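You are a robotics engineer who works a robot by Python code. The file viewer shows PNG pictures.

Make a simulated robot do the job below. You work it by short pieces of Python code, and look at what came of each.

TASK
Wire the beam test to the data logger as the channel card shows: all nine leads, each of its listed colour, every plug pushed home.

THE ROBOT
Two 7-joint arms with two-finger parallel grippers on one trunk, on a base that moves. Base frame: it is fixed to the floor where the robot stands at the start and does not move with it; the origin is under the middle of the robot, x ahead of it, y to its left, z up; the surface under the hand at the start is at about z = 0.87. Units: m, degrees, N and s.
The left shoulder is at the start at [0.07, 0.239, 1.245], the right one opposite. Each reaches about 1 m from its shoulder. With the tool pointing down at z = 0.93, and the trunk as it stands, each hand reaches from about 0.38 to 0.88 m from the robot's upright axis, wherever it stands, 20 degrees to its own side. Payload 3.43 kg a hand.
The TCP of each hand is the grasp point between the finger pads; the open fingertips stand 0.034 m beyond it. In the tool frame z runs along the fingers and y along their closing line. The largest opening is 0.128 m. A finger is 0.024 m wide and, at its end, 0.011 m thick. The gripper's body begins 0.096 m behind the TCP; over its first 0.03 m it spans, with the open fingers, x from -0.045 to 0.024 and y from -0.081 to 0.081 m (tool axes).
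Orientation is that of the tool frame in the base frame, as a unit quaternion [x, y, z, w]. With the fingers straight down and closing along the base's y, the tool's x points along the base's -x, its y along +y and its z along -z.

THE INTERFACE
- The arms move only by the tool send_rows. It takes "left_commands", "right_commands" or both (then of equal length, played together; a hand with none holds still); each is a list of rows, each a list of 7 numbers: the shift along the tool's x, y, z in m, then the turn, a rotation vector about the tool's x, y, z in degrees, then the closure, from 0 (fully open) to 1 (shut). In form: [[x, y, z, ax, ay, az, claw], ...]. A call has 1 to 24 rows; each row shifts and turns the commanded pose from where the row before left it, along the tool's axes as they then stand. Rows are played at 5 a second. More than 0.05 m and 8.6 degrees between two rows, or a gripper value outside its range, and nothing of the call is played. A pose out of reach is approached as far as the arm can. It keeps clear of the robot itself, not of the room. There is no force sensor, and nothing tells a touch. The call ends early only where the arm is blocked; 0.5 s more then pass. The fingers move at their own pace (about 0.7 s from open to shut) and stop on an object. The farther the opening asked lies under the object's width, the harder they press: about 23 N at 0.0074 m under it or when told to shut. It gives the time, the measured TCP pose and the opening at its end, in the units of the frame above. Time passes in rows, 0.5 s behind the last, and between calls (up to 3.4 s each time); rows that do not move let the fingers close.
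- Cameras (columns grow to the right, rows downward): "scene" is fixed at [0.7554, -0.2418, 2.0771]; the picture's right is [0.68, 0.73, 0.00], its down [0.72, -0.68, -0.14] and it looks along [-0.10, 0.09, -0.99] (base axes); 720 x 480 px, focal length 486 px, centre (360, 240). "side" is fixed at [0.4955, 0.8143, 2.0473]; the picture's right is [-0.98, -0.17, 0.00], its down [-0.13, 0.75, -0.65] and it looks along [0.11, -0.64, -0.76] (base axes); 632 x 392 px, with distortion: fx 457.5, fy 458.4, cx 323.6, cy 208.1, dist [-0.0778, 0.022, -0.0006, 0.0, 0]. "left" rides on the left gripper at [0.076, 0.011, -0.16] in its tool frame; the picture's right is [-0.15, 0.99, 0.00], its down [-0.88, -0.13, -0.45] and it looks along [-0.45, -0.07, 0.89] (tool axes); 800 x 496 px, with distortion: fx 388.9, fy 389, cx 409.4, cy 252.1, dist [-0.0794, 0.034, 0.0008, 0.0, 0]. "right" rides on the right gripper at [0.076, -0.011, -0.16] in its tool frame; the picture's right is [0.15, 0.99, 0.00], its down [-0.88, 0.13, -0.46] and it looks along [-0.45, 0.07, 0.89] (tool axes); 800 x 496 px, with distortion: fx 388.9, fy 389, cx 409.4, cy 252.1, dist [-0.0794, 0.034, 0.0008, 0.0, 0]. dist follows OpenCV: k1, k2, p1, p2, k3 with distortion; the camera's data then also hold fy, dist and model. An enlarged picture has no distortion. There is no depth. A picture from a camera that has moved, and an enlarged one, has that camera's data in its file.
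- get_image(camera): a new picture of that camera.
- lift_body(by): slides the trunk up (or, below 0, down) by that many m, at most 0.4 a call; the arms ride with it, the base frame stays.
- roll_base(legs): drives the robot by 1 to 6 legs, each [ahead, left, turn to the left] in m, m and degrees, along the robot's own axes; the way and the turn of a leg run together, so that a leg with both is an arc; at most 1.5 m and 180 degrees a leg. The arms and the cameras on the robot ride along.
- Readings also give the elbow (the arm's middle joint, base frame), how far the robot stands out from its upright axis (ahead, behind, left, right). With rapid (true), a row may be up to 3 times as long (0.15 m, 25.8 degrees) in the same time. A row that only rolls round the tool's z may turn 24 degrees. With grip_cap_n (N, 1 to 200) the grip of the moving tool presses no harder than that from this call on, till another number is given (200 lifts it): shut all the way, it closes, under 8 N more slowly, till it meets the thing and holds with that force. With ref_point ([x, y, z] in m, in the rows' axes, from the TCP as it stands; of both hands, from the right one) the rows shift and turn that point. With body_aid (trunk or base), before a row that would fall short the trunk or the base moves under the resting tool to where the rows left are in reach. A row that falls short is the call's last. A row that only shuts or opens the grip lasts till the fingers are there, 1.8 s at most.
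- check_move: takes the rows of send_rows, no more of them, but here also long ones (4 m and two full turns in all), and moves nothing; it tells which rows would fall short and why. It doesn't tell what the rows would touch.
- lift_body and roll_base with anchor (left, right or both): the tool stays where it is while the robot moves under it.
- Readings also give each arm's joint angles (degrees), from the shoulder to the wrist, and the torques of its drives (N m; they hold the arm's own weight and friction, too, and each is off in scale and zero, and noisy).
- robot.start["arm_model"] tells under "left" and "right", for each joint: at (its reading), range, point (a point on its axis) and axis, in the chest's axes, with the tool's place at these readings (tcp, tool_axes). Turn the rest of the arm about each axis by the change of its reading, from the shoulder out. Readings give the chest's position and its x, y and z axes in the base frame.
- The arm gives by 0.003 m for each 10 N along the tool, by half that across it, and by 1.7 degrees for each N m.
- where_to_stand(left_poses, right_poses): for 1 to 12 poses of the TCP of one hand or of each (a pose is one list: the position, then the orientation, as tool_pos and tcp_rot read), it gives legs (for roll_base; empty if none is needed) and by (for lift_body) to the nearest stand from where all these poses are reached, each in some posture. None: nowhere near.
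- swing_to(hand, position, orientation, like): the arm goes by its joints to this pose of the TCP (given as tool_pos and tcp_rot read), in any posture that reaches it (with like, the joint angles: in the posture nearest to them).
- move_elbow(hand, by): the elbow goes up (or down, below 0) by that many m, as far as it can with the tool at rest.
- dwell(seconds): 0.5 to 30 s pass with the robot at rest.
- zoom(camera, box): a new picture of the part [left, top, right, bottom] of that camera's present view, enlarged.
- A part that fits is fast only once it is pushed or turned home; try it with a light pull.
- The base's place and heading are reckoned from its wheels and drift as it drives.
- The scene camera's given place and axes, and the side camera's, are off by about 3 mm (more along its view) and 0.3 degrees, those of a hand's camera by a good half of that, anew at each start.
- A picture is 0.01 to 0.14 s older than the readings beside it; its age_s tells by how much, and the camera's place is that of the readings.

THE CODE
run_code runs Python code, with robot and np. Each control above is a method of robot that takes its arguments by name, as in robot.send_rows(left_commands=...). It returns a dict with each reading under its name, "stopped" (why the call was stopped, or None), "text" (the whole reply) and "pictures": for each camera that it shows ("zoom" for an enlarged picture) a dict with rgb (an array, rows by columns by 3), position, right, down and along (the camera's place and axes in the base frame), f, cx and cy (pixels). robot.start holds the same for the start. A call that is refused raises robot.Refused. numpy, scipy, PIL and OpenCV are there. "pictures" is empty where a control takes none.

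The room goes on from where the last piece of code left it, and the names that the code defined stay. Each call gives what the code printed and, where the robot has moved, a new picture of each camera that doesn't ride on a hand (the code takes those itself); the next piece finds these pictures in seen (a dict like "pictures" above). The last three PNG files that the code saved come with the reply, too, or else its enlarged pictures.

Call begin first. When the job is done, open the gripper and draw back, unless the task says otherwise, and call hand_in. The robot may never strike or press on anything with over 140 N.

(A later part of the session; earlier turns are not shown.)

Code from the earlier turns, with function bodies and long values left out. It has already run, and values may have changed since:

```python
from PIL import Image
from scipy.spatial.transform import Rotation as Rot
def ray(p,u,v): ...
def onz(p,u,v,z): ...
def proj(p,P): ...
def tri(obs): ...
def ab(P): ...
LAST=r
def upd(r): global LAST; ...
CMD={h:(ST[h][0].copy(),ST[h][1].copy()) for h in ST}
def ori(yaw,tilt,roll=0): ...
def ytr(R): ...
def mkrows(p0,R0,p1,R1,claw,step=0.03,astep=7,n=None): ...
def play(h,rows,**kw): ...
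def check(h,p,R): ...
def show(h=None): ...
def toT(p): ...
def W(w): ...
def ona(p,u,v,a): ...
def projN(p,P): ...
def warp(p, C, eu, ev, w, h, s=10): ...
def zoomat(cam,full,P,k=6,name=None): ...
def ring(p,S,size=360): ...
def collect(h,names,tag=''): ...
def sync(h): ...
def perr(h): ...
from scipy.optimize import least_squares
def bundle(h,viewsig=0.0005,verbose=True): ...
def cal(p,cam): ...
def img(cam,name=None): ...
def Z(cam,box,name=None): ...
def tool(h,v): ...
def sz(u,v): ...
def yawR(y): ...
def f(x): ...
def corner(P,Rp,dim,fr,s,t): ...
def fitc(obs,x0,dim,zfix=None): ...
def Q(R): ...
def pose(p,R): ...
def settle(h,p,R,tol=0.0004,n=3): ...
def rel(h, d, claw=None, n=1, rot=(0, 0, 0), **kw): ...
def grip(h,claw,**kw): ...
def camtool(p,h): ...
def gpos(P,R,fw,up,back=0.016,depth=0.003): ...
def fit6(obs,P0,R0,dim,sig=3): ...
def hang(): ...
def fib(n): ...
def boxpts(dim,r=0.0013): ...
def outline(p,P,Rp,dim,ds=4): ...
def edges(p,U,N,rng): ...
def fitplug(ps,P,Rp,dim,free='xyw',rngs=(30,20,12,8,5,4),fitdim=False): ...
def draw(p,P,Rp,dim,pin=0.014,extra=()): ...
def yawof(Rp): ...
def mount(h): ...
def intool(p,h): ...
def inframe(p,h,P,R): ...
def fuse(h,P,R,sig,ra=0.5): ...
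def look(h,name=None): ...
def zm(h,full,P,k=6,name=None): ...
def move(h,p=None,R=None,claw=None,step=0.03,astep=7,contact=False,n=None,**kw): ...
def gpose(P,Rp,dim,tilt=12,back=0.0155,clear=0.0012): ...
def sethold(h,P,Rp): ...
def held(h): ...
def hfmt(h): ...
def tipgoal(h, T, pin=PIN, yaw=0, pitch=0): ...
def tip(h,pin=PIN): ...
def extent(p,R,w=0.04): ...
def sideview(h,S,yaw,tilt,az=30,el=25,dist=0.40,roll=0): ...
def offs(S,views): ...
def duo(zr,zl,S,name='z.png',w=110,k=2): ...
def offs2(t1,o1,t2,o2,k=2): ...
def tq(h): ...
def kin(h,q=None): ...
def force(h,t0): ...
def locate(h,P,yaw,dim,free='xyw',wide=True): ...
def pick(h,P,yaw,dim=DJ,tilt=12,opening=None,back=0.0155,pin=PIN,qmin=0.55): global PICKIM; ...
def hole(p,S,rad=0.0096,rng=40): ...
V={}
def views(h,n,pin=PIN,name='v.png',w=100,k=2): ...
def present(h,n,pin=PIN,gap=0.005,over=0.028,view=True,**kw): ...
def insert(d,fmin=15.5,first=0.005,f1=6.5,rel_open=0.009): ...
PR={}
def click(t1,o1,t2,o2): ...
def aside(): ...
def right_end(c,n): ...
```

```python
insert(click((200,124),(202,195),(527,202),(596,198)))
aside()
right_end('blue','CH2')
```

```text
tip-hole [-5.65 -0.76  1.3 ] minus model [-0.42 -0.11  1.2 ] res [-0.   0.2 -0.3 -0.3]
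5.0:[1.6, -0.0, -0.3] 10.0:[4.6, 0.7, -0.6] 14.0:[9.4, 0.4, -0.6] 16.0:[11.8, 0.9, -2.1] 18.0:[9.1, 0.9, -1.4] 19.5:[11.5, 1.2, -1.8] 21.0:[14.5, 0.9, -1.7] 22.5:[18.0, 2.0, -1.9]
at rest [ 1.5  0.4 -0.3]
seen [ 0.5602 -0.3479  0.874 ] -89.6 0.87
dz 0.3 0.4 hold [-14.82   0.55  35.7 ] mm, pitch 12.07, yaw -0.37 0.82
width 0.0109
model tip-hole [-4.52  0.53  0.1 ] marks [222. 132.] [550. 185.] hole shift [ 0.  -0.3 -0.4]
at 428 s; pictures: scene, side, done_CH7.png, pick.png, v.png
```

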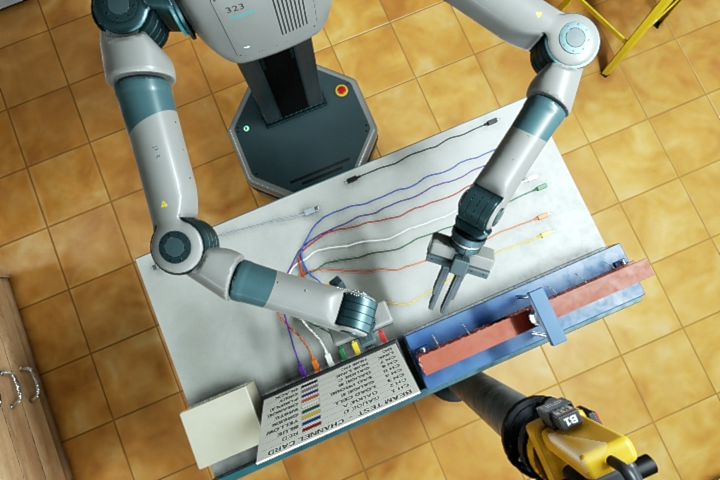

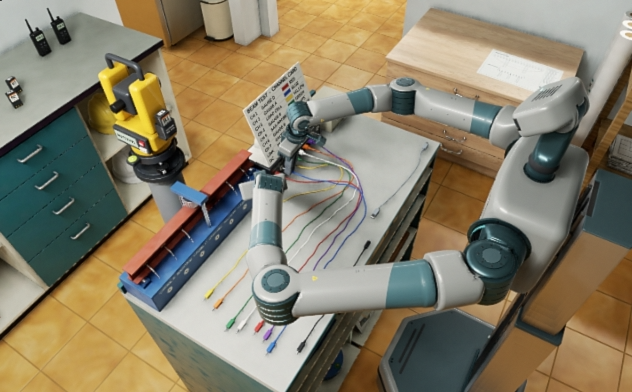

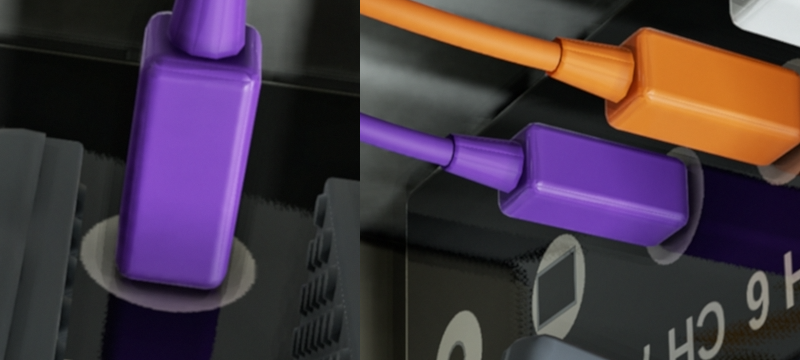

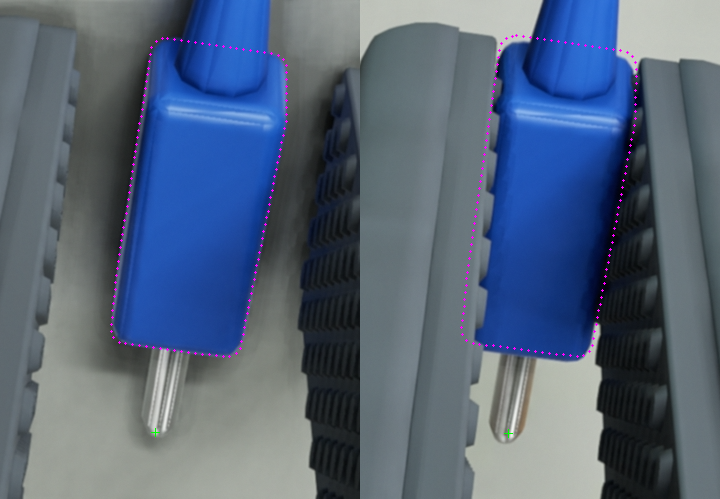

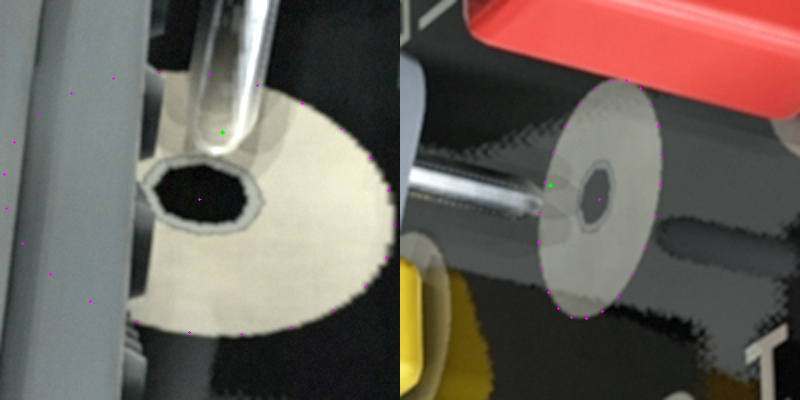

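```python
insert(click((217,148),(201,195),(546,205),(596,196)))
move('left',[0.76,0.40,1.08],ori(-20,35))
move('right',[0.76,-0.03,1.02],ori(0,12))
move('right',[0.50,-0.05,0.99],ori(0,12));show('right')
for y in (70,80,90): print(y,check('right',[0.52,-0.005,0.906],ori(y,12)))
sc=toT(robot.get_image(camera='scene')['pictures']['scene'])
F=look('right','r.png')
```

```text
tip-hole [-4.64  0.27  1.88] minus model [-0.12 -0.26  1.78] res [-0.   0.5 -0.6 -0.6]
5.0:[1.5, -0.4, 1.1] 10.0:[4.4, -1.0, 0.9] 14.0:[10.6, 0.4, -0.4] 16.0:[12.1, 0.1, 1.8] 18.0:[9.7, -0.6, 1.7] 19.5:[12.8, -0.2, 1.4] 21.0:[16.3, 0.9, 1.1]
at rest [ 1.8 -1.   2.3]
right [ 0.4975 -0.0515  0.9896] [-0.2  12.27 -0.13] cmd [ 0.4979 -0.0512  0.9897] [-0.06 12.08 -0.04] w 0.0199 q [79.7, 37.3, -83.6, 142.3, -107.1, 99.6, -77.3] elb [ 0.4953 -0.3821  1.1871]
70 every row is in reach
80 every row is in reach
90 every row is in reach
at 444 s; pictures: scene, side, done_CH2.png, r.png
```

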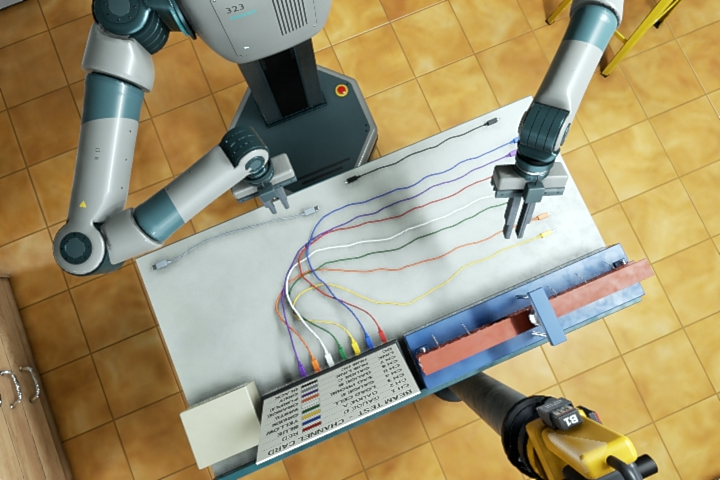

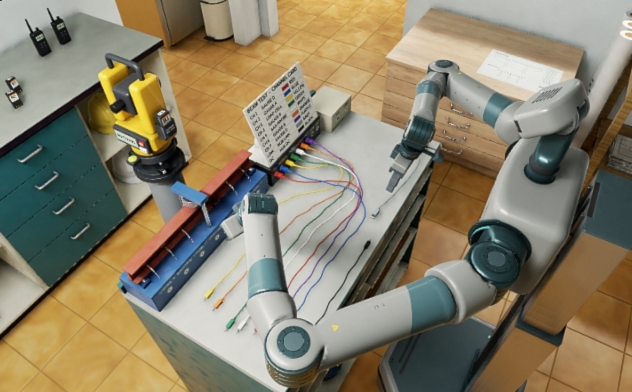

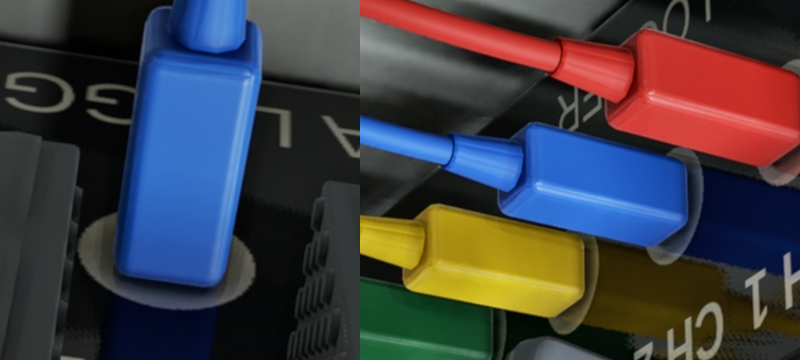

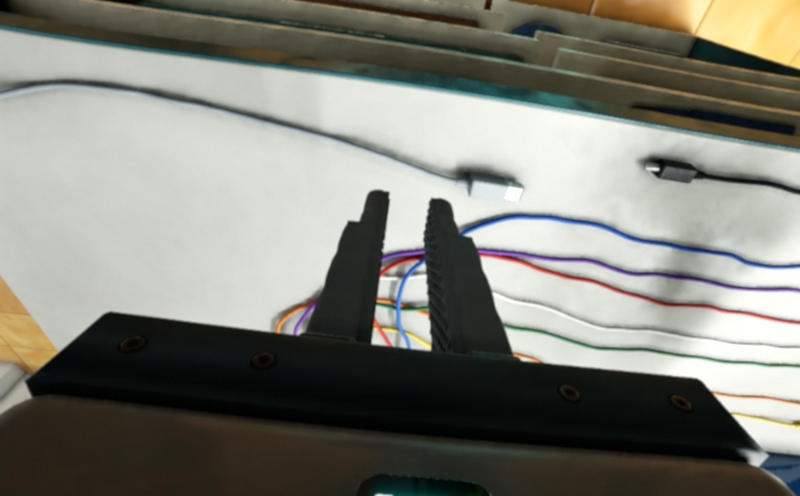

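```python
DG=np.array([0.0262,0.014,0.014]);PING=0.0135
Pg_=onz(F,504,188,0.8755);Pk=onz(F,660,169,0.875);print(Pg_,Pk)
ga=zm('right',F,Pg_-[0,0.005,0],6);ka=zm('right',F,Pk+[0,0.008,0],6,'k.png')
move('right',[0.512,-0.02,0.955],ori(84,12),claw=W(0.04));show('right')
F2=look('right');gb=zm('right',F2,Pg_-[0,0.005,0],6)
P,Rp,q,z=locate('right',Pg_,84,DG);print(P,yawof(Rp),q)
P,Rp,dm,q=fitplug([ga,gb],P,Rp,DG,'xyzw',rngs=(12,10,8,5,4),fitdim=True);print(P,yawof(Rp),dm,q)
Image.fromarray(np.hstack([draw(ga,P,Rp,dm,PING)[:,150:650],draw(gb,P,Rp,dm,PING)[:,220:580]])).save('z.png')
```

```text
[0.5232 0.0215 0.8755] [0.4894 0.1289 0.875 ]
right [ 0.5113 -0.0179  0.9551] [83.78 11.93  0.3 ] cmd [ 0.5115 -0.0184  0.9551] [83.93 11.98  0.09] w 0.04 q [81.9, 40.8, -91.4, 132.4, -100.7, 77.3, -171.8] elb [ 0.4812 -0.4036  1.2013]
[0.5242 0.0162 0.8755] 86.27081049327936 0.45625
[0.5244 0.0171 0.8762] 86.72946034287108 [0.0272 0.0146 0.0149] 0.36553524804177545
at 447 s; pictures: scene, side, k.png, z.png
```

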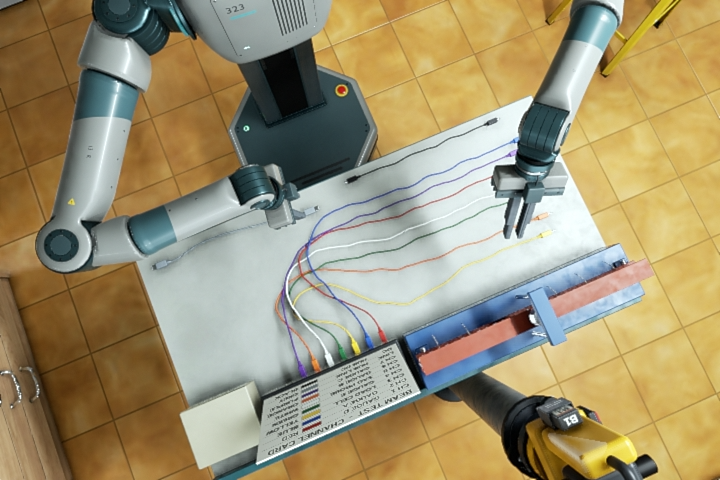

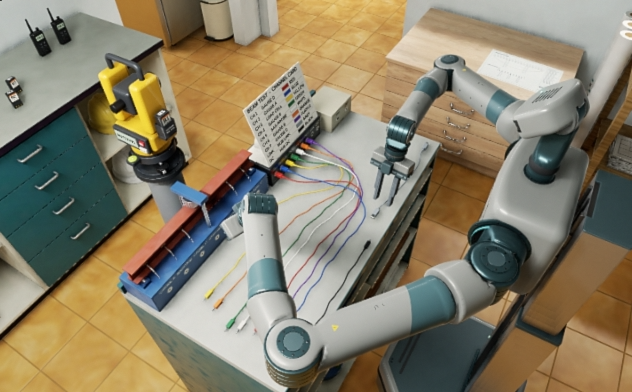

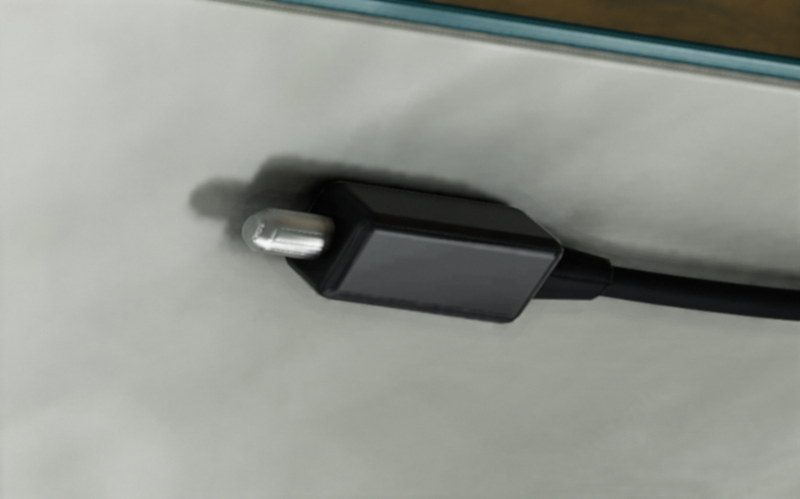

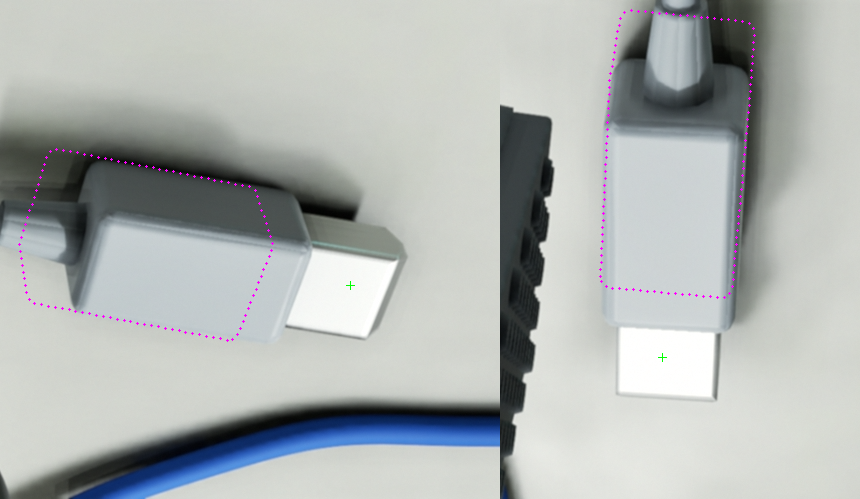

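```python
P,Rp,dm,q=fitplug([ga,gb],P+Rp[:,0]*0.005,Rp,DG,'xyzw',rngs=(10,8,5,4),fitdim=True);print(P,yawof(Rp),dm,q)
print('nose',Rp.T@(onz(ga,553,258,P[2]+0.004)-P),Rp.T@(onz(ga,519,338,P[2]+0.004)-P))
Image.fromarray(np.hstack([draw(ga,P,Rp,dm,PING)[:,150:650],draw(gb,P,Rp,dm,PING)[:,220:580]])).save('z.png')
for dz in (0.04,0.013,0):
    pg,Rg=gpose(P,Rp,DG);print(check('right',pg+[0,0,dz],Rg))
print(LAST['text'][-600:])
```

```text
[0.5242 0.0223 0.8764] 88.27988367422857 [0.0269 0.015  0.0142] 0.7229551451187335
nose [0.0117 0.0063 0.004 ] [ 0.0116 -0.0054  0.004 ]
every row is in reach
every row is in reach
every row is in reach
os: [0.4737, -0.1934, 0.9551]
right_tcp_rot: [-0.524, 0.846, 0.057, 0.087]
right_gripper_width: 0.04
right_joint angles: [81.9, 40.8, -91.4, 132.4, -100.7, 77.3, -171.8]
right_joint torques: [21.86, 0.55, 7.16, 0.79, -0.02, -0.31, -0.18]
right_elbow: [0.3122, -0.5449, 1.2013]
right joints allow a turn about the tool's z of: [350.0, 0.0]
trunk travel left (down, up): [-0.725, 0.215]
robot x, y, heading: [0.097, 0.0604, -20.2]
stands out: [0.725, 0.299, 0.665, 0.563]
chest position: [0.0999, 0.0587, 1.247]
chest axes: [[0.9386, -0.3449, -0.0039], [0.3449, 0.9386, -0.0008], [0.004, -0.0006, 1.0]]
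at 447 s; pictures: scene, side, z.png
```

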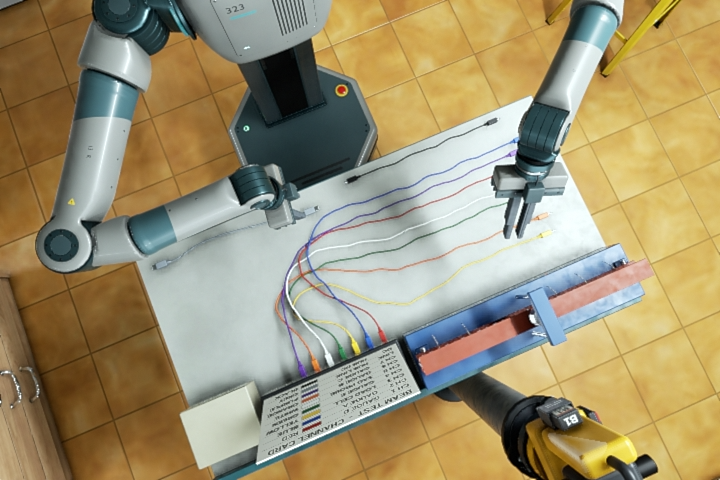

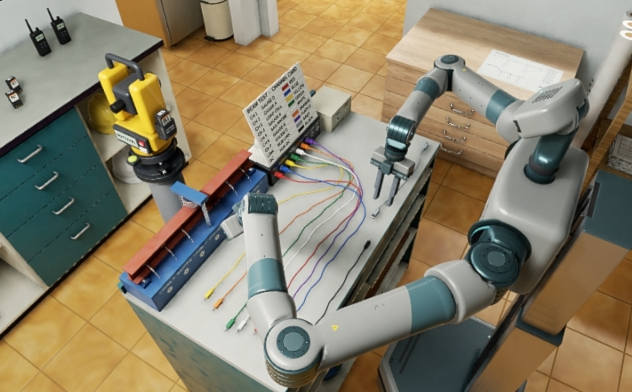

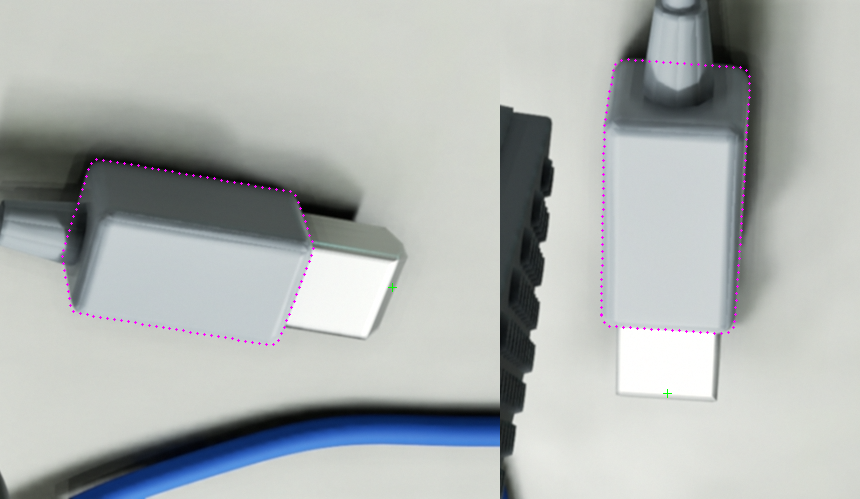

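```python
DG=np.array([0.027,0.015,0.014]);PING=0.014
YCAP=[None]
def gpose(P,Rp,dim,tilt=12,back=0.0155,clear=0.0012):
    y=yawof(Rp)
    if YCAP[0] is not None: y=min(y,YCAP[0])
    R=ori(y,tilt)
    tipc=P-Rp[:,0]*back;tipc[2]=P[2]-dim[2]/2+clear+0.012*np.sin(np.radians(tilt))
    return tipc-R[:,2]*0.034,R
_locate=locate
WIDE=[True]
def locate(h,P,yaw,dim,free='xyw',wide=True): return _locate(h,P,yaw,dim,free,wide and WIDE[0])
YCAP[0]=86.5;WIDE[0]=False
pick('right',P,88.3,dim=DG,opening=0.025,pin=PING,qmin=0.4)
YCAP[0]=None;WIDE[0]=True
Image.fromarray(PICKIM).save('pick.png');show('right')
```

```text
seen [0.5247 0.0226 0.8755] 87.2 0.52
dz 1.2 0.1 hold [-15.37   0.14  34.13] mm, pitch 12.02, yaw 1.85 0.77
width 0.0142
right [ 0.5245 -0.0012  0.9561] [86.57 12.01  0.11] cmd [ 0.5238 -0.0004  0.9561] [86.65 11.94  0.09] w 0.0142 q [104.2, 33.6, -117.6, 129.5, -95.1, 55.5, -172.0] elb [ 0.503  -0.3614  1.3195]
at 453 s; pictures: scene, side, pick.png
```

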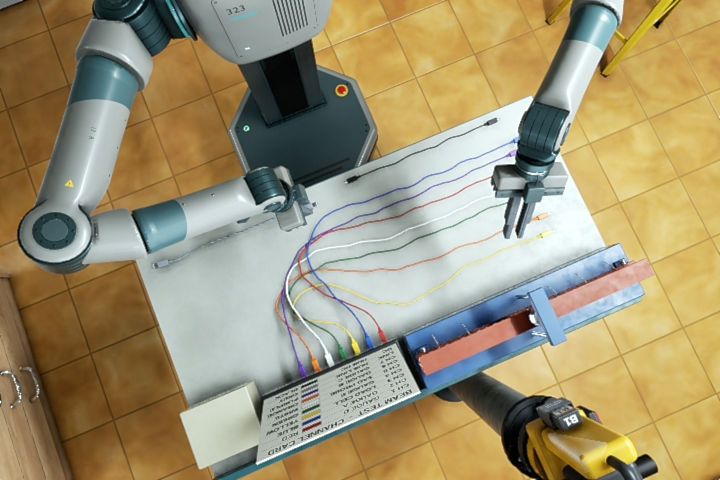

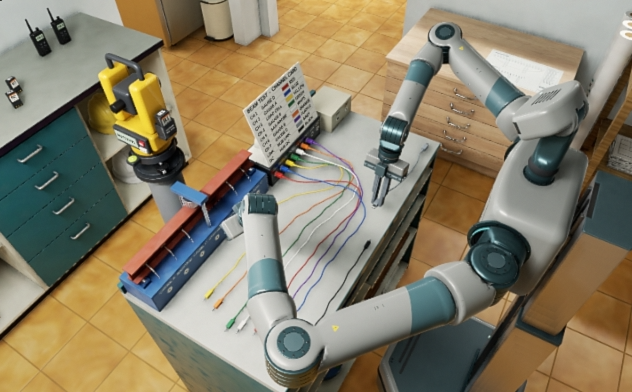

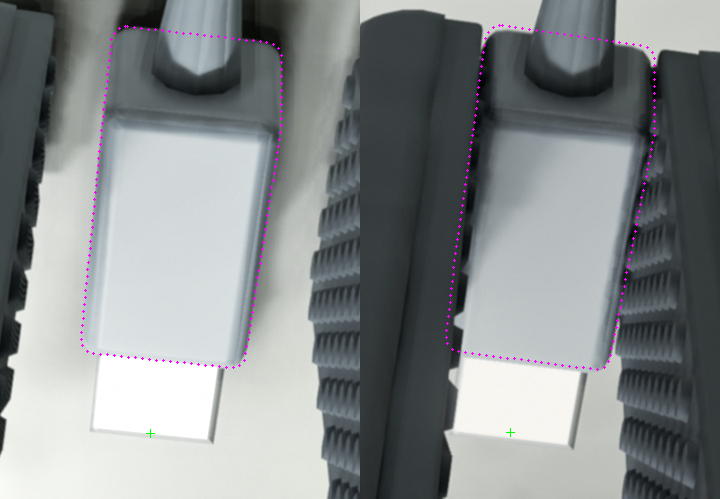

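```python
move('right',[0.56,-0.14,0.975],ori(45,12),step=0.012,astep=5)
move('right',[0.74,-0.23,0.985],ori(0,12),step=0.012,astep=5)
present('right','LINK',pin=PING,over=0.032)
show('right')
```

```text
model tip-hole [-4.93 -0.34 -0.94] marks [206. 110.] [540. 177.] hole shift [0. 0. 1.]
right [ 0.8492 -0.1886  0.945 ] [-0.26 12.07  0.31] cmd [ 0.8491 -0.1875  0.9447] [-0.05 12.    0.21] w 0.0142 q [97.6, 31.9, -116.9, 71.9, -84.2, 60.8, -140.4] elb [ 0.5172 -0.3536  1.2819]
at 470 s; pictures: scene, side, v.png
```

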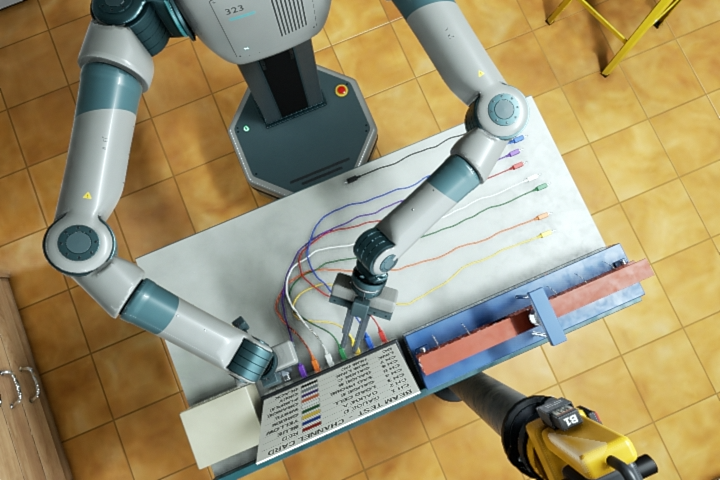

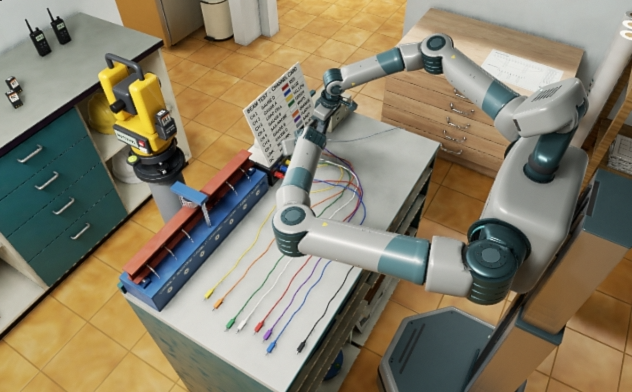

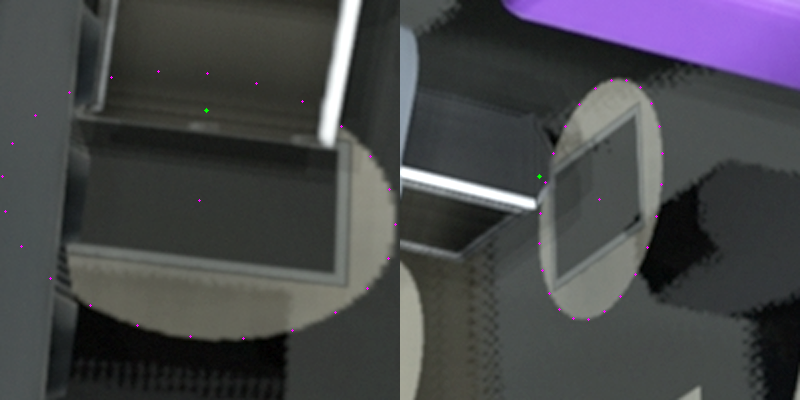

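```python
def clickrect(own_p,own_s,side_p,side_s):
    k,w=V['k'],V['w']
    def f(x):
        r=[]
        for (p,H,org,_),pp,ss,o,x0 in ((V['own'],own_p,own_s,x[3:5],0),(V['side'],side_p,side_s,x[5:7],2*w*k)):
            for (s,t),uv in pp: r.append(projN(p,H+x[:3]+[-0.0023,s*0.006,t*0.004])-org+o*1e4-(np.array(uv)-[x0,0])/k)
            for (s,t),uv in ss: r.append(projN(p,H+[0,s*0.0065,t*0.0045])-org+o*1e4-(np.array(uv)-[x0,0])/k)
        return np.concatenate(r)
    s=least_squares(f,np.r_[V['dm'],0,0,0,0],x_scale=.001);print('tip-hole',np.round(s.x[:3]*1000,2),'res',np.round(s.fun,1));return s.x[:3]
d=clickrect([((1,1),(335,147)),((-1,1),(85,119))],[((1,1),(335,273)),((1,-1),(340,150))],
            [((1,1),(537,208)),((-1,1),(460,259)),((1,-1),(533,115))],[((1,1),(638,222)),((-1,1),(558,282)),((1,-1),(637,110)),((-1,-1),(556,172))])
move('right',CMD['right'][0]-d+[-0.002,0,0],step=0.002)
views('right','LINK',PING,w=110)
```

```text
tip-hole [-5.94 -0.56  0.96] res [ 1.5  0.7 -1.5 -1.1  0.2  0.3 -0.2  0.  -0.  -0.4  0.3  2.3  0.2 -1.6  1.5 -1.6 -0.4 -1.7 -0.3  1.5 -1.3  1.5]
model tip-hole [-1.26  1.32 -3.06] marks [254. 162.] [652. 176.] hole shift [ 0.  -0.7  1.8]
at 471 s; pictures: scene, side, v.png
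```

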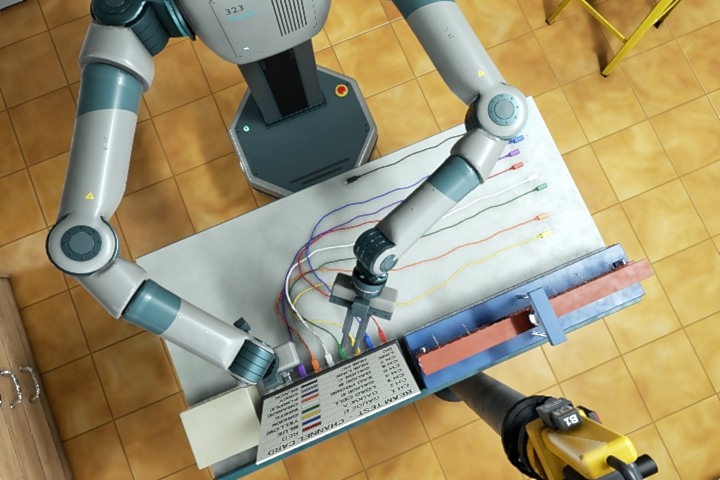

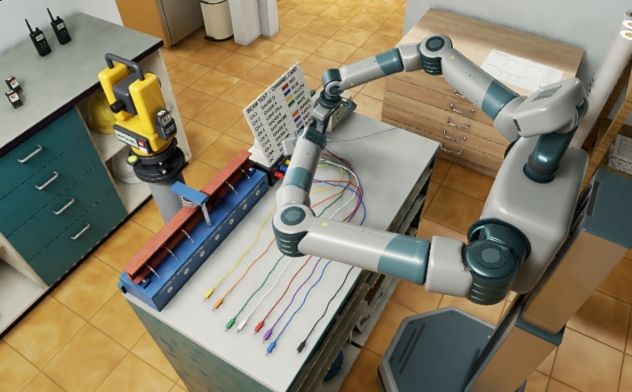

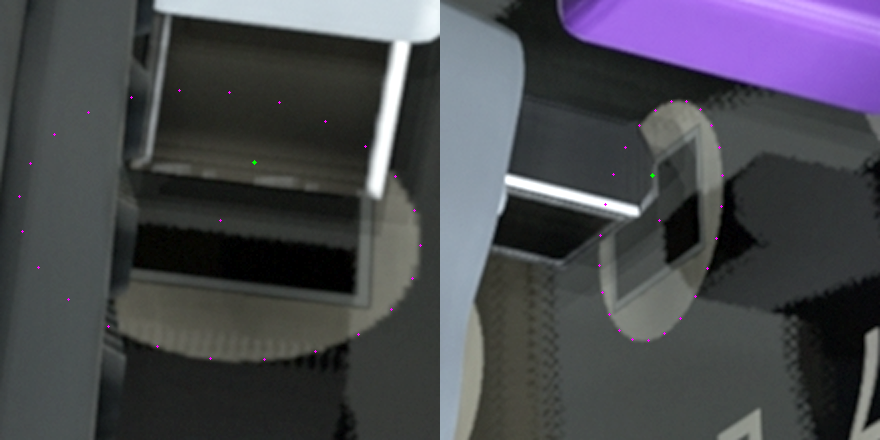

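```python
d=clickrect([((1,1),(383,198)),((-1,1),(133,170))],[((1,1),(357,295))],
            [((1,1),(640,217)),((-1,1),(563,267)),((1,-1),(640,124))],[((1,1),(698,243)),((-1,1),(618,303)),((1,-1),(697,131))])
insert(d,first=0.006)
```

```text
tip-hole [-3.07  1.11 -0.24] res [ 1.8  1.  -1.9 -0.7  0.1 -0.3  0.6 -0.9  0.6  2.3 -1.3 -1.9  1.3 -0.8 -0.6 -0.9 -0.5  2.3]
6.0:[5.0, 0.4, -1.1] 10.0:[6.5, 0.6, -1.0] 14.0:[9.5, 0.4, -1.5] 16.0:[9.8, 0.4, -1.2] 18.0:[12.0, 0.4, -0.7] 19.5:[14.6, -0.2, -1.0] 21.0:[19.8, -0.3, -1.9]
at rest [ 4.2  1.2 -0.8]
at 481 s; pictures: scene, side, done_LINK.png
```

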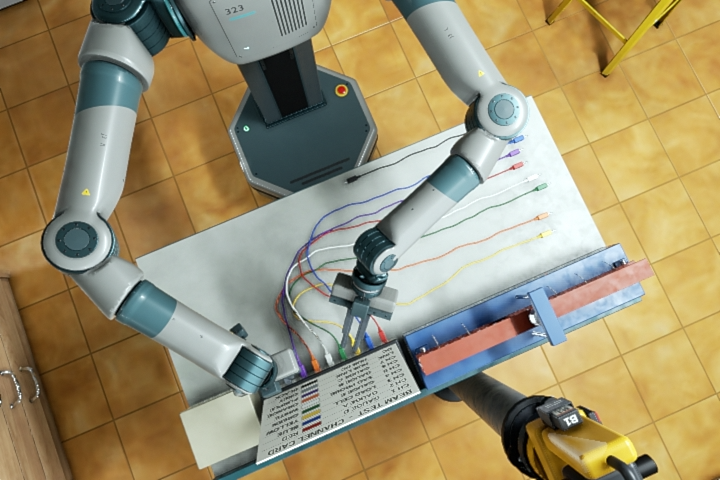

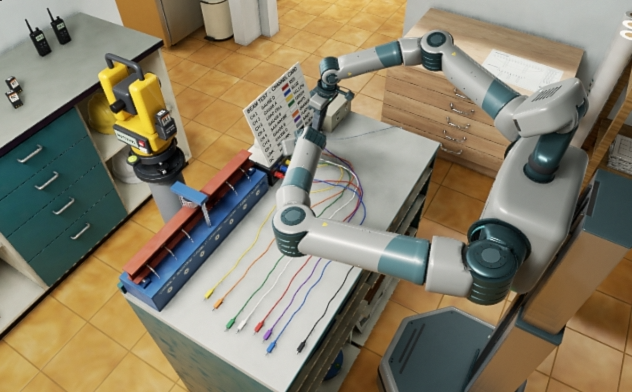

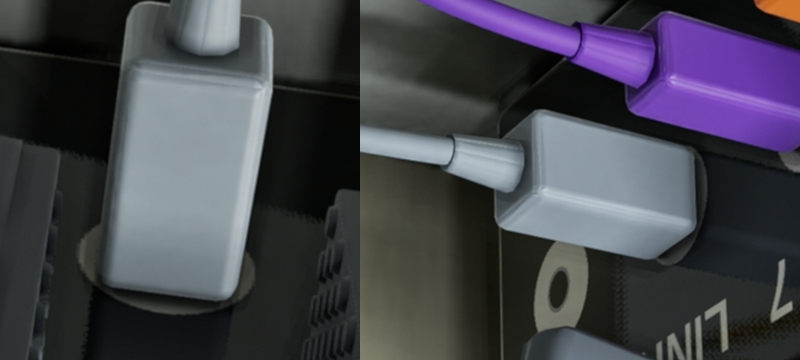

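```python
move('left',[0.78,0.12,1.05],ori(-40,47))
move('right',[0.76,-0.24,1.02],ori(-10,12))
move('right',[0.60,-0.30,1.02],ori(-100,12),claw=W(0.05))
show()
F=look('right','r.png')
```

```text
left [0.7804 0.121  1.048 ] [-40.01  46.76   0.16] cmd [0.7804 0.1204 1.0489] [-40.02  46.94   0.02] w 0.0149 q [87.6, 34.1, -91.8, 106.7, -124.1, 49.9, -135.3] elb [0.5089 0.5414 1.2289]
right [ 0.5999 -0.2999  1.0202] [-99.99  12.17  -0.25] cmd [ 0.5999 -0.2999  1.0202] [-100.     12.05   -0.07] w 0.05 q [115.1, 56.3, -122.6, 114.2, -87.4, 85.3, -26.2] elb [ 0.3845 -0.4902  1.3439]
at 488 s; pictures: scene, side, r.png
```

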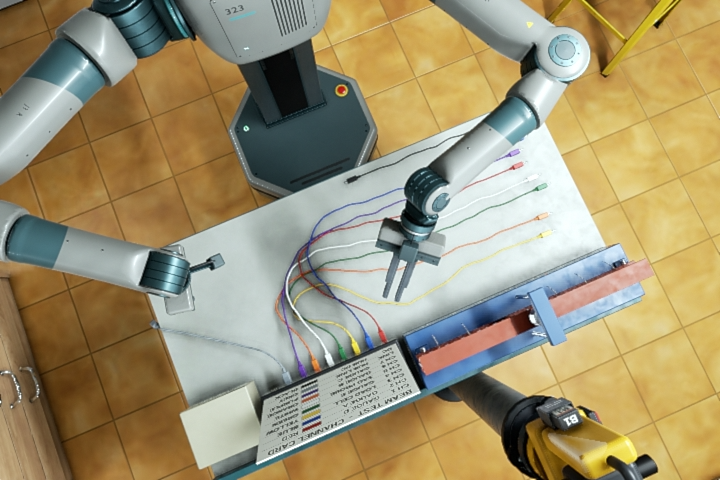

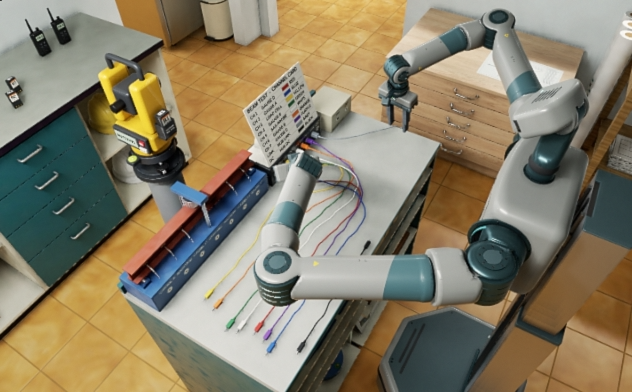

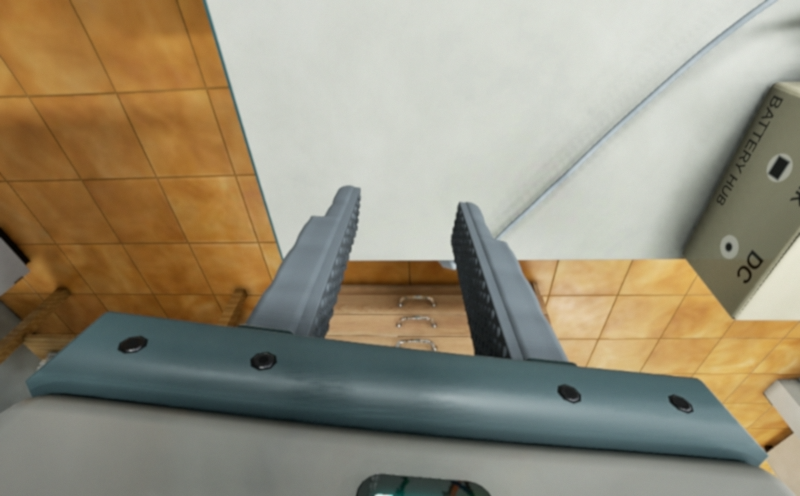

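```python
move('right',[0.64,-0.44,0.99],ori(-110,5),claw=W(0.09))
F=look('right','r.png')
z1=zm('right',F,[0.645,-0.445,0.85],4,'z1.png')
zs=Z('scene',[125,300,200,350],'z2.png')
```

```text
at 490 s; pictures: scene, side, r.png, z1.png, z2.png
```

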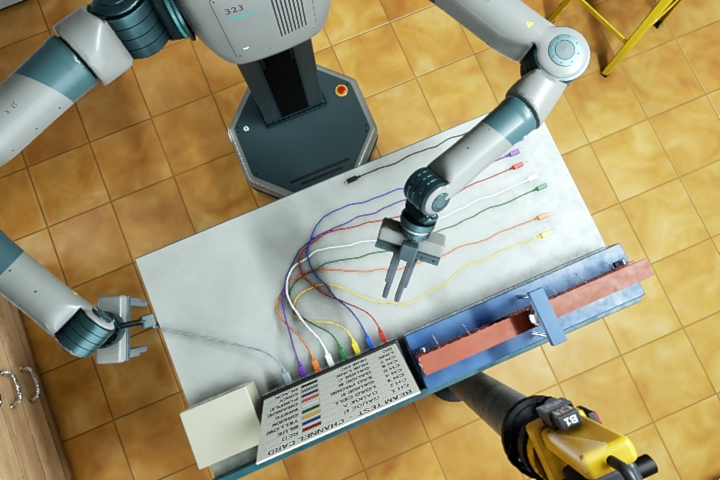

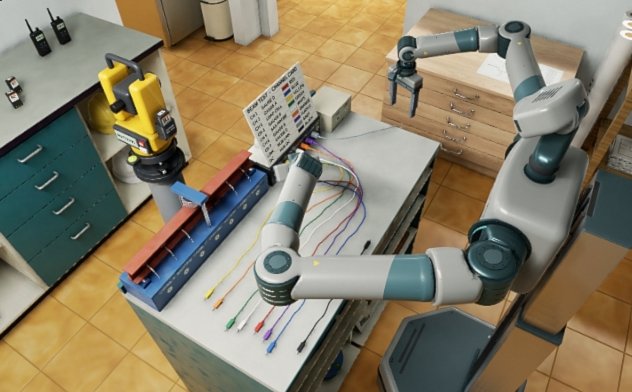

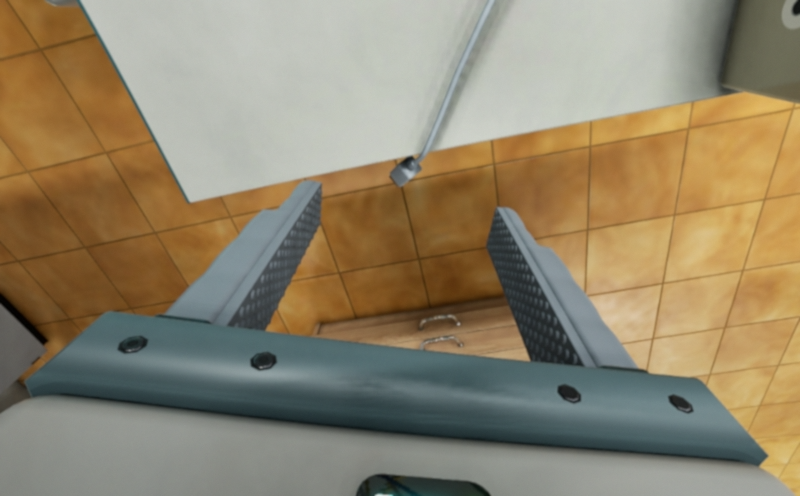

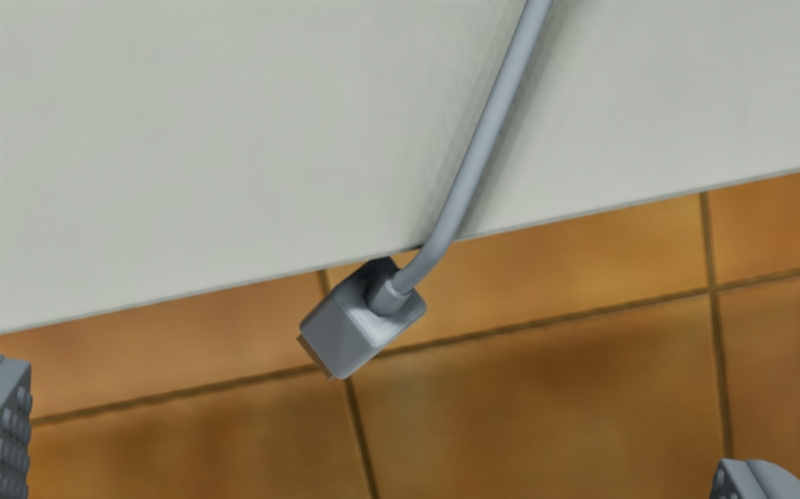

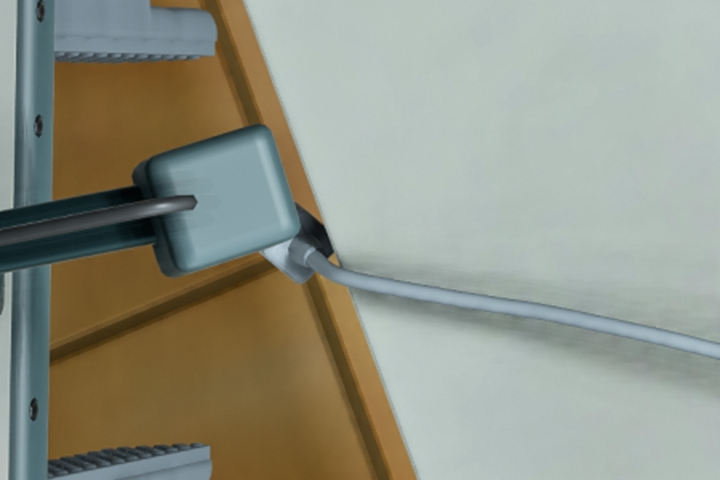

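```python
oo=[(z1,(0,1,1),(378,348)),(z1,(0,-1,1),(333,294)),(z1,(0,1,-1),(429,306)),(z1,(0,-1,-1),(385,254)),(z1,(1,1,1),(339,383)),(z1,(1,-1,1),(297,326))]
def fitany(oo,P0):
    best=None
    for yw in range(-180,180,60):
        for pt in (30,70):
            R0=yawR(yw)@Rot.from_euler('y',pt,degrees=True).as_matrix()
            def f(x):
                Rp=R0@Rot.from_rotvec(x[3:]).as_matrix()
                return np.concatenate([projN(p,corner(x[:3],Rp,DG,*c))-uv for p,c,uv in oo])
            s=least_squares(f,np.r_[P0,0,0,0],x_scale=[.001]*3+[.02]*3)
            if best is None or s.cost<best[0]: best=(s.cost,s.x[:3],R0@Rot.from_rotvec(s.x[3:]).as_matrix())
    return best
c,P,Rp=fitany(oo,[0.63,-0.45,0.84]);print(c,P,'\n',Rp)
print([onz(z1,u,v,0.8685) for u,v in [(0,331),(440,242),(799,170)]])
def gfree(P,Rp,tilt=12,back=0.0155,depth=0.003):
    R=Rp@ori(0,tilt);return P-Rp[:,0]*back-Rp[:,2]*depth-R[:,2]*0.034,R
pg,Rg=gfree(P,Rp);print(pg,ytr(Rg),extent(pg,Rg))
print(check('right',pg-Rg[:,2]*0.06+[0,0,0.03],Rg))
```

```text
25.48522105328734 [ 0.6269 -0.4708  0.8191] 
 [[-0.439   0.4689 -0.7664]
 [-0.4922 -0.8391 -0.2315]
 [-0.7517  0.2756  0.5992]]
[array([ 0.5697, -0.4386,  0.8685]), array([ 0.6536, -0.4386,  0.8685]), array([ 0.7181, -0.4387,  0.8685])]
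[ 0.6136 -0.4667  0.8542] [-150.8   -40.55   16.  ] (array([ 0.4636, -0.5746,  0.813 ]), array([ 0.6576, -0.3979,  1.0497]))
every row is in reach
at 490 s; pictures: scene, side
```

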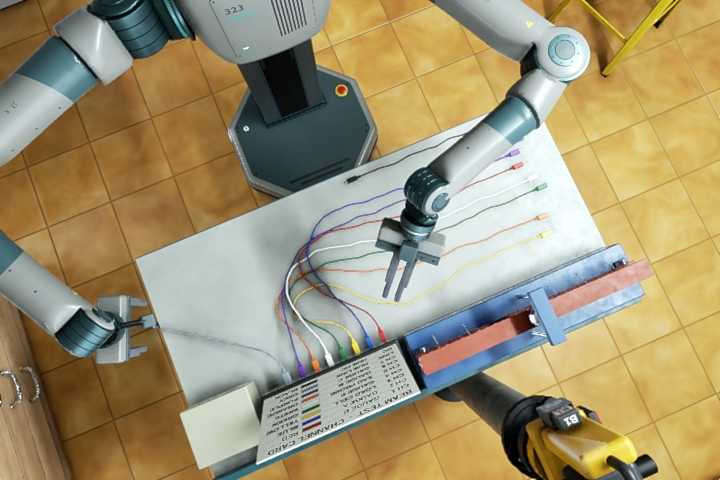

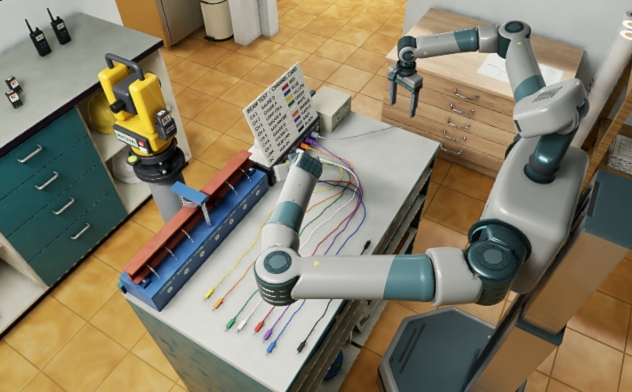

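```python
move('right',[0.575,-0.50,0.94],ori(-150,-30),claw=W(0.07));show('right')
F=look('right','r.png')
z2=zm('right',F,[0.632,-0.455,0.845],5,'z2.png')
```

```text
right [ 0.5748 -0.5003  0.9409] [-150.09  -29.88    0.1 ] cmd [ 0.5749 -0.5002  0.9406] [-150.03  -29.96    0.03] w 0.0696 q [104.6, 94.0, -119.0, 102.8, -81.2, 48.5, -26.7] elb [ 0.1445 -0.5816  1.2324]
at 492 s; pictures: scene, side, r.png, z2.png
```

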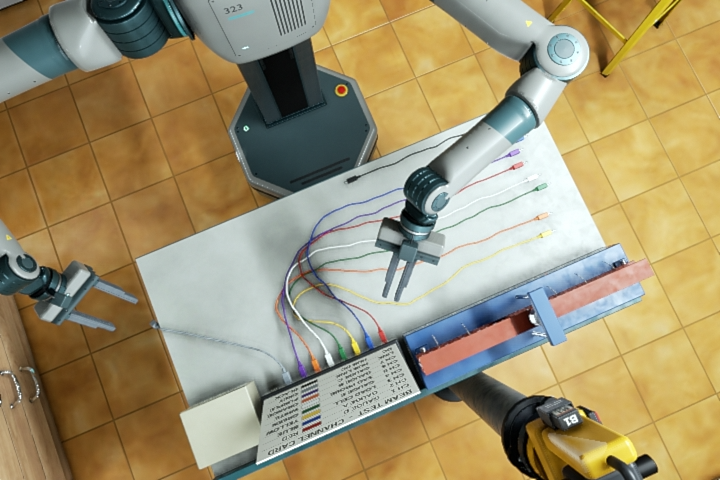

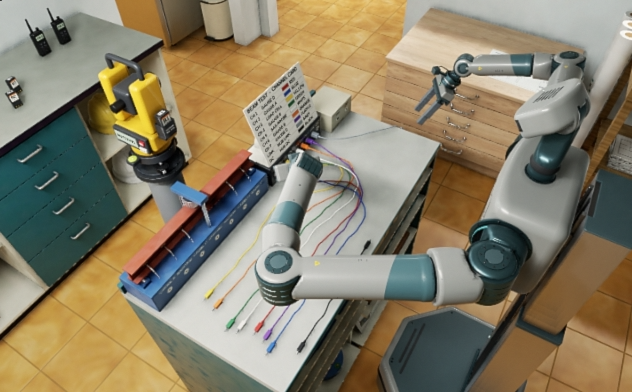

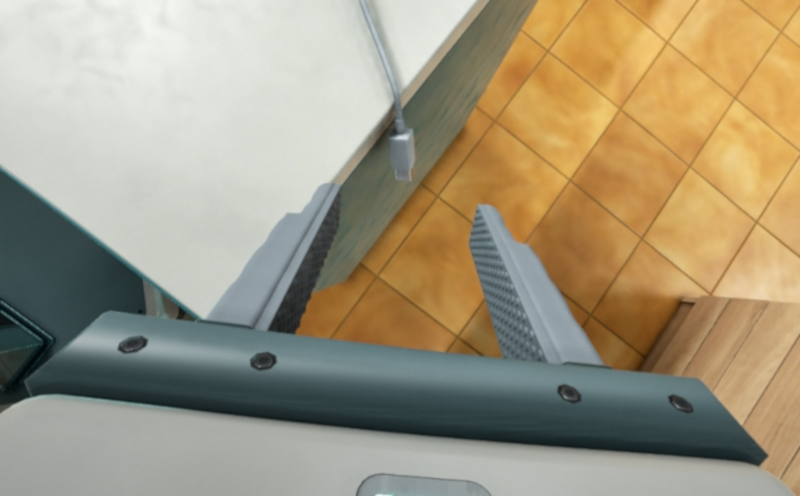

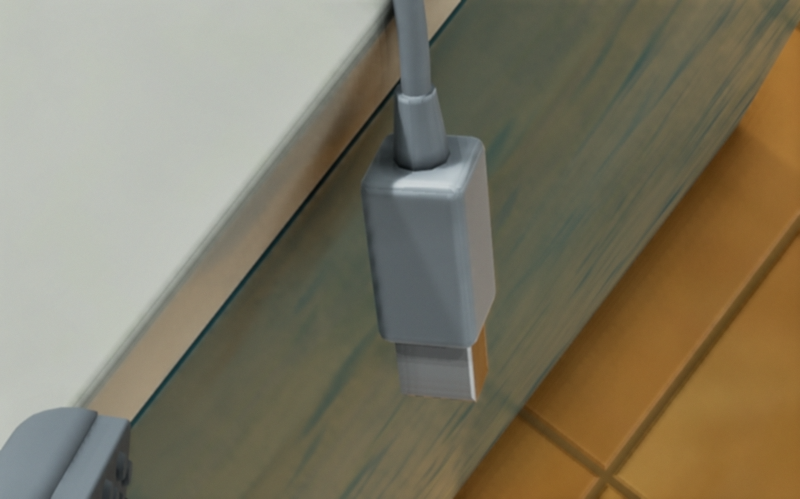

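```python
oo2=oo+[(z2,(0,-1,1),(361,189)),(z2,(0,1,1),(464,194)),(z2,(0,1,-1),(485,137)),(z2,(0,-1,-1),(388,135)),(z2,(1,-1,1),(381,343)),(z2,(1,1,1),(476,348)),(z2,(1,1,-1),(497,297))]
c,P,Rp=fitany(oo2,[0.63,-0.45,0.84]);print(c,P,'\n',Rp)
P,Rp,_,q=fitplug([z1,z2],P,Rp,DG,'xyzrpw',rngs=(6,5,4));print(P,q,'\n',Rp)
print([onz(z2,u,v,0.8685) for u,v in [(78,400),(385,12)]])
pg,Rg=gfree(P,Rp,depth=0.002);print(pg,ytr(Rg))
for w in (0.022,0.015):
  for zz in (0.034,0.02,0.0,-0.012):
    print(w,zz,[np.round(pg+Rg@np.array([x,-w/2-(0.011 if zz>-0.01 else 0.017),zz]),4)[1:] for x in (0.012,-0.012)])
Image.fromarray(np.hstack([draw(z1,P,Rp,DG)[:,200:560],draw(z2,P,Rp,DG)[:,250:600]])).save('z.png')
```

```text
149.78050653792667 [ 0.6296 -0.4644  0.8358] 
 [[-0.4043  0.4704 -0.7844]
 [-0.4733 -0.8414 -0.2607]
 [-0.7826  0.2658  0.5629]]
[ 0.6298 -0.4642  0.8357] 0.8016194331983806 
 [[-0.4053  0.4504 -0.7955]
 [-0.481  -0.8451 -0.2334]
 [-0.7774  0.288   0.5592]]
[array([ 0.5842, -0.4376,  0.8685]), array([ 0.6499, -0.4376,  0.8685])]
[ 0.6141 -0.4606  0.8708] [-151.94  -43.51   16.74]
0.022 0.034 [array([-0.4315,  0.8481]), array([-0.4439,  0.8326])]
0.022 0.02 [array([-0.4333,  0.858 ]), array([-0.4457,  0.8425])]
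0.022 0.0 [array([-0.4358,  0.8721]), array([-0.4483,  0.8567])]
0.022 -0.012 [array([-0.4323,  0.8789]), array([-0.4447,  0.8635])]
0.015 0.034 [array([-0.4344,  0.8491]), array([-0.4469,  0.8336])]
0.015 0.02 [array([-0.4362,  0.859 ]), array([-0.4487,  0.8435])]
0.015 0.0 [array([-0.4388,  0.8732]), array([-0.4512,  0.8577])]
0.015 -0.012 [array([-0.4352,  0.8799]), array([-0.4477,  0.8645])]
at 492 s; pictures: z.png
```

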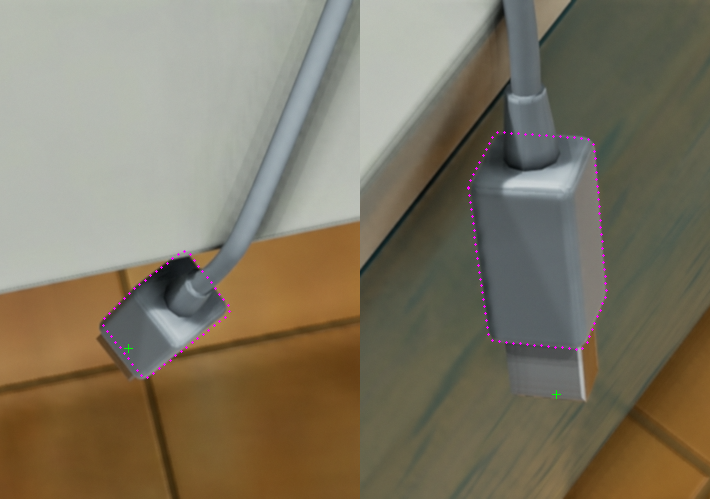

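```python
def clearance(p,R,w):
    pts=[]
    for zz in np.arange(-0.09,0.0341,0.002):
        t=0.011 if zz>-0.008 else (0.017 if zz>-0.03 else 0.026)
        pts+=[[x,s*(w/2+t),zz] for x in(-0.012,0,0.012) for s in(-1,1)]
    X=p+np.array(pts)@R.T
    return np.min(np.hypot(np.clip(-0.4378-X[:,1],0,None),np.clip(X[:,2]-0.869,0,None)))
for ro in (0,-8,8,-14):
    R2=Rp@Rot.from_euler('x',ro,degrees=True).as_matrix()
    for back in (0,-0.002):
        pg,Rg=gfree(P,R2,tilt=5,back=back,depth=0.003)
        print(ro,back,[round(clearance(pg-Rg[:,2]*s,Rg,0.024)*1000,1) for s in (0,0.01,0.02,0.04)])
```

```text
0 0 [np.float64(0.3), np.float64(2.2), np.float64(4.1), np.float64(7.9)]
0 -0.002 [np.float64(1.2), np.float64(3.1), np.float64(5.0), np.float64(8.9)]
-8 0 [np.float64(0.7), np.float64(3.8), np.float64(6.9), np.float64(13.0)]
-8 -0.002 [np.float64(1.7), np.float64(4.8), np.float64(7.8), np.float64(13.9)]
8 0 [np.float64(0.0), np.float64(0.0), np.float64(0.5), np.float64(3.0)]
8 -0.002 [np.float64(0.0), np.float64(0.0), np.float64(0.1), np.float64(4.0)]
-14 0 [np.float64(1.3), np.float64(5.2), np.float64(9.1), np.float64(16.8)]
-14 -0.002 [np.float64(2.3), np.float64(6.2), np.float64(10.1), np.float64(17.8)]
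at 492 s; pictures: none, as the robot has not moved
```

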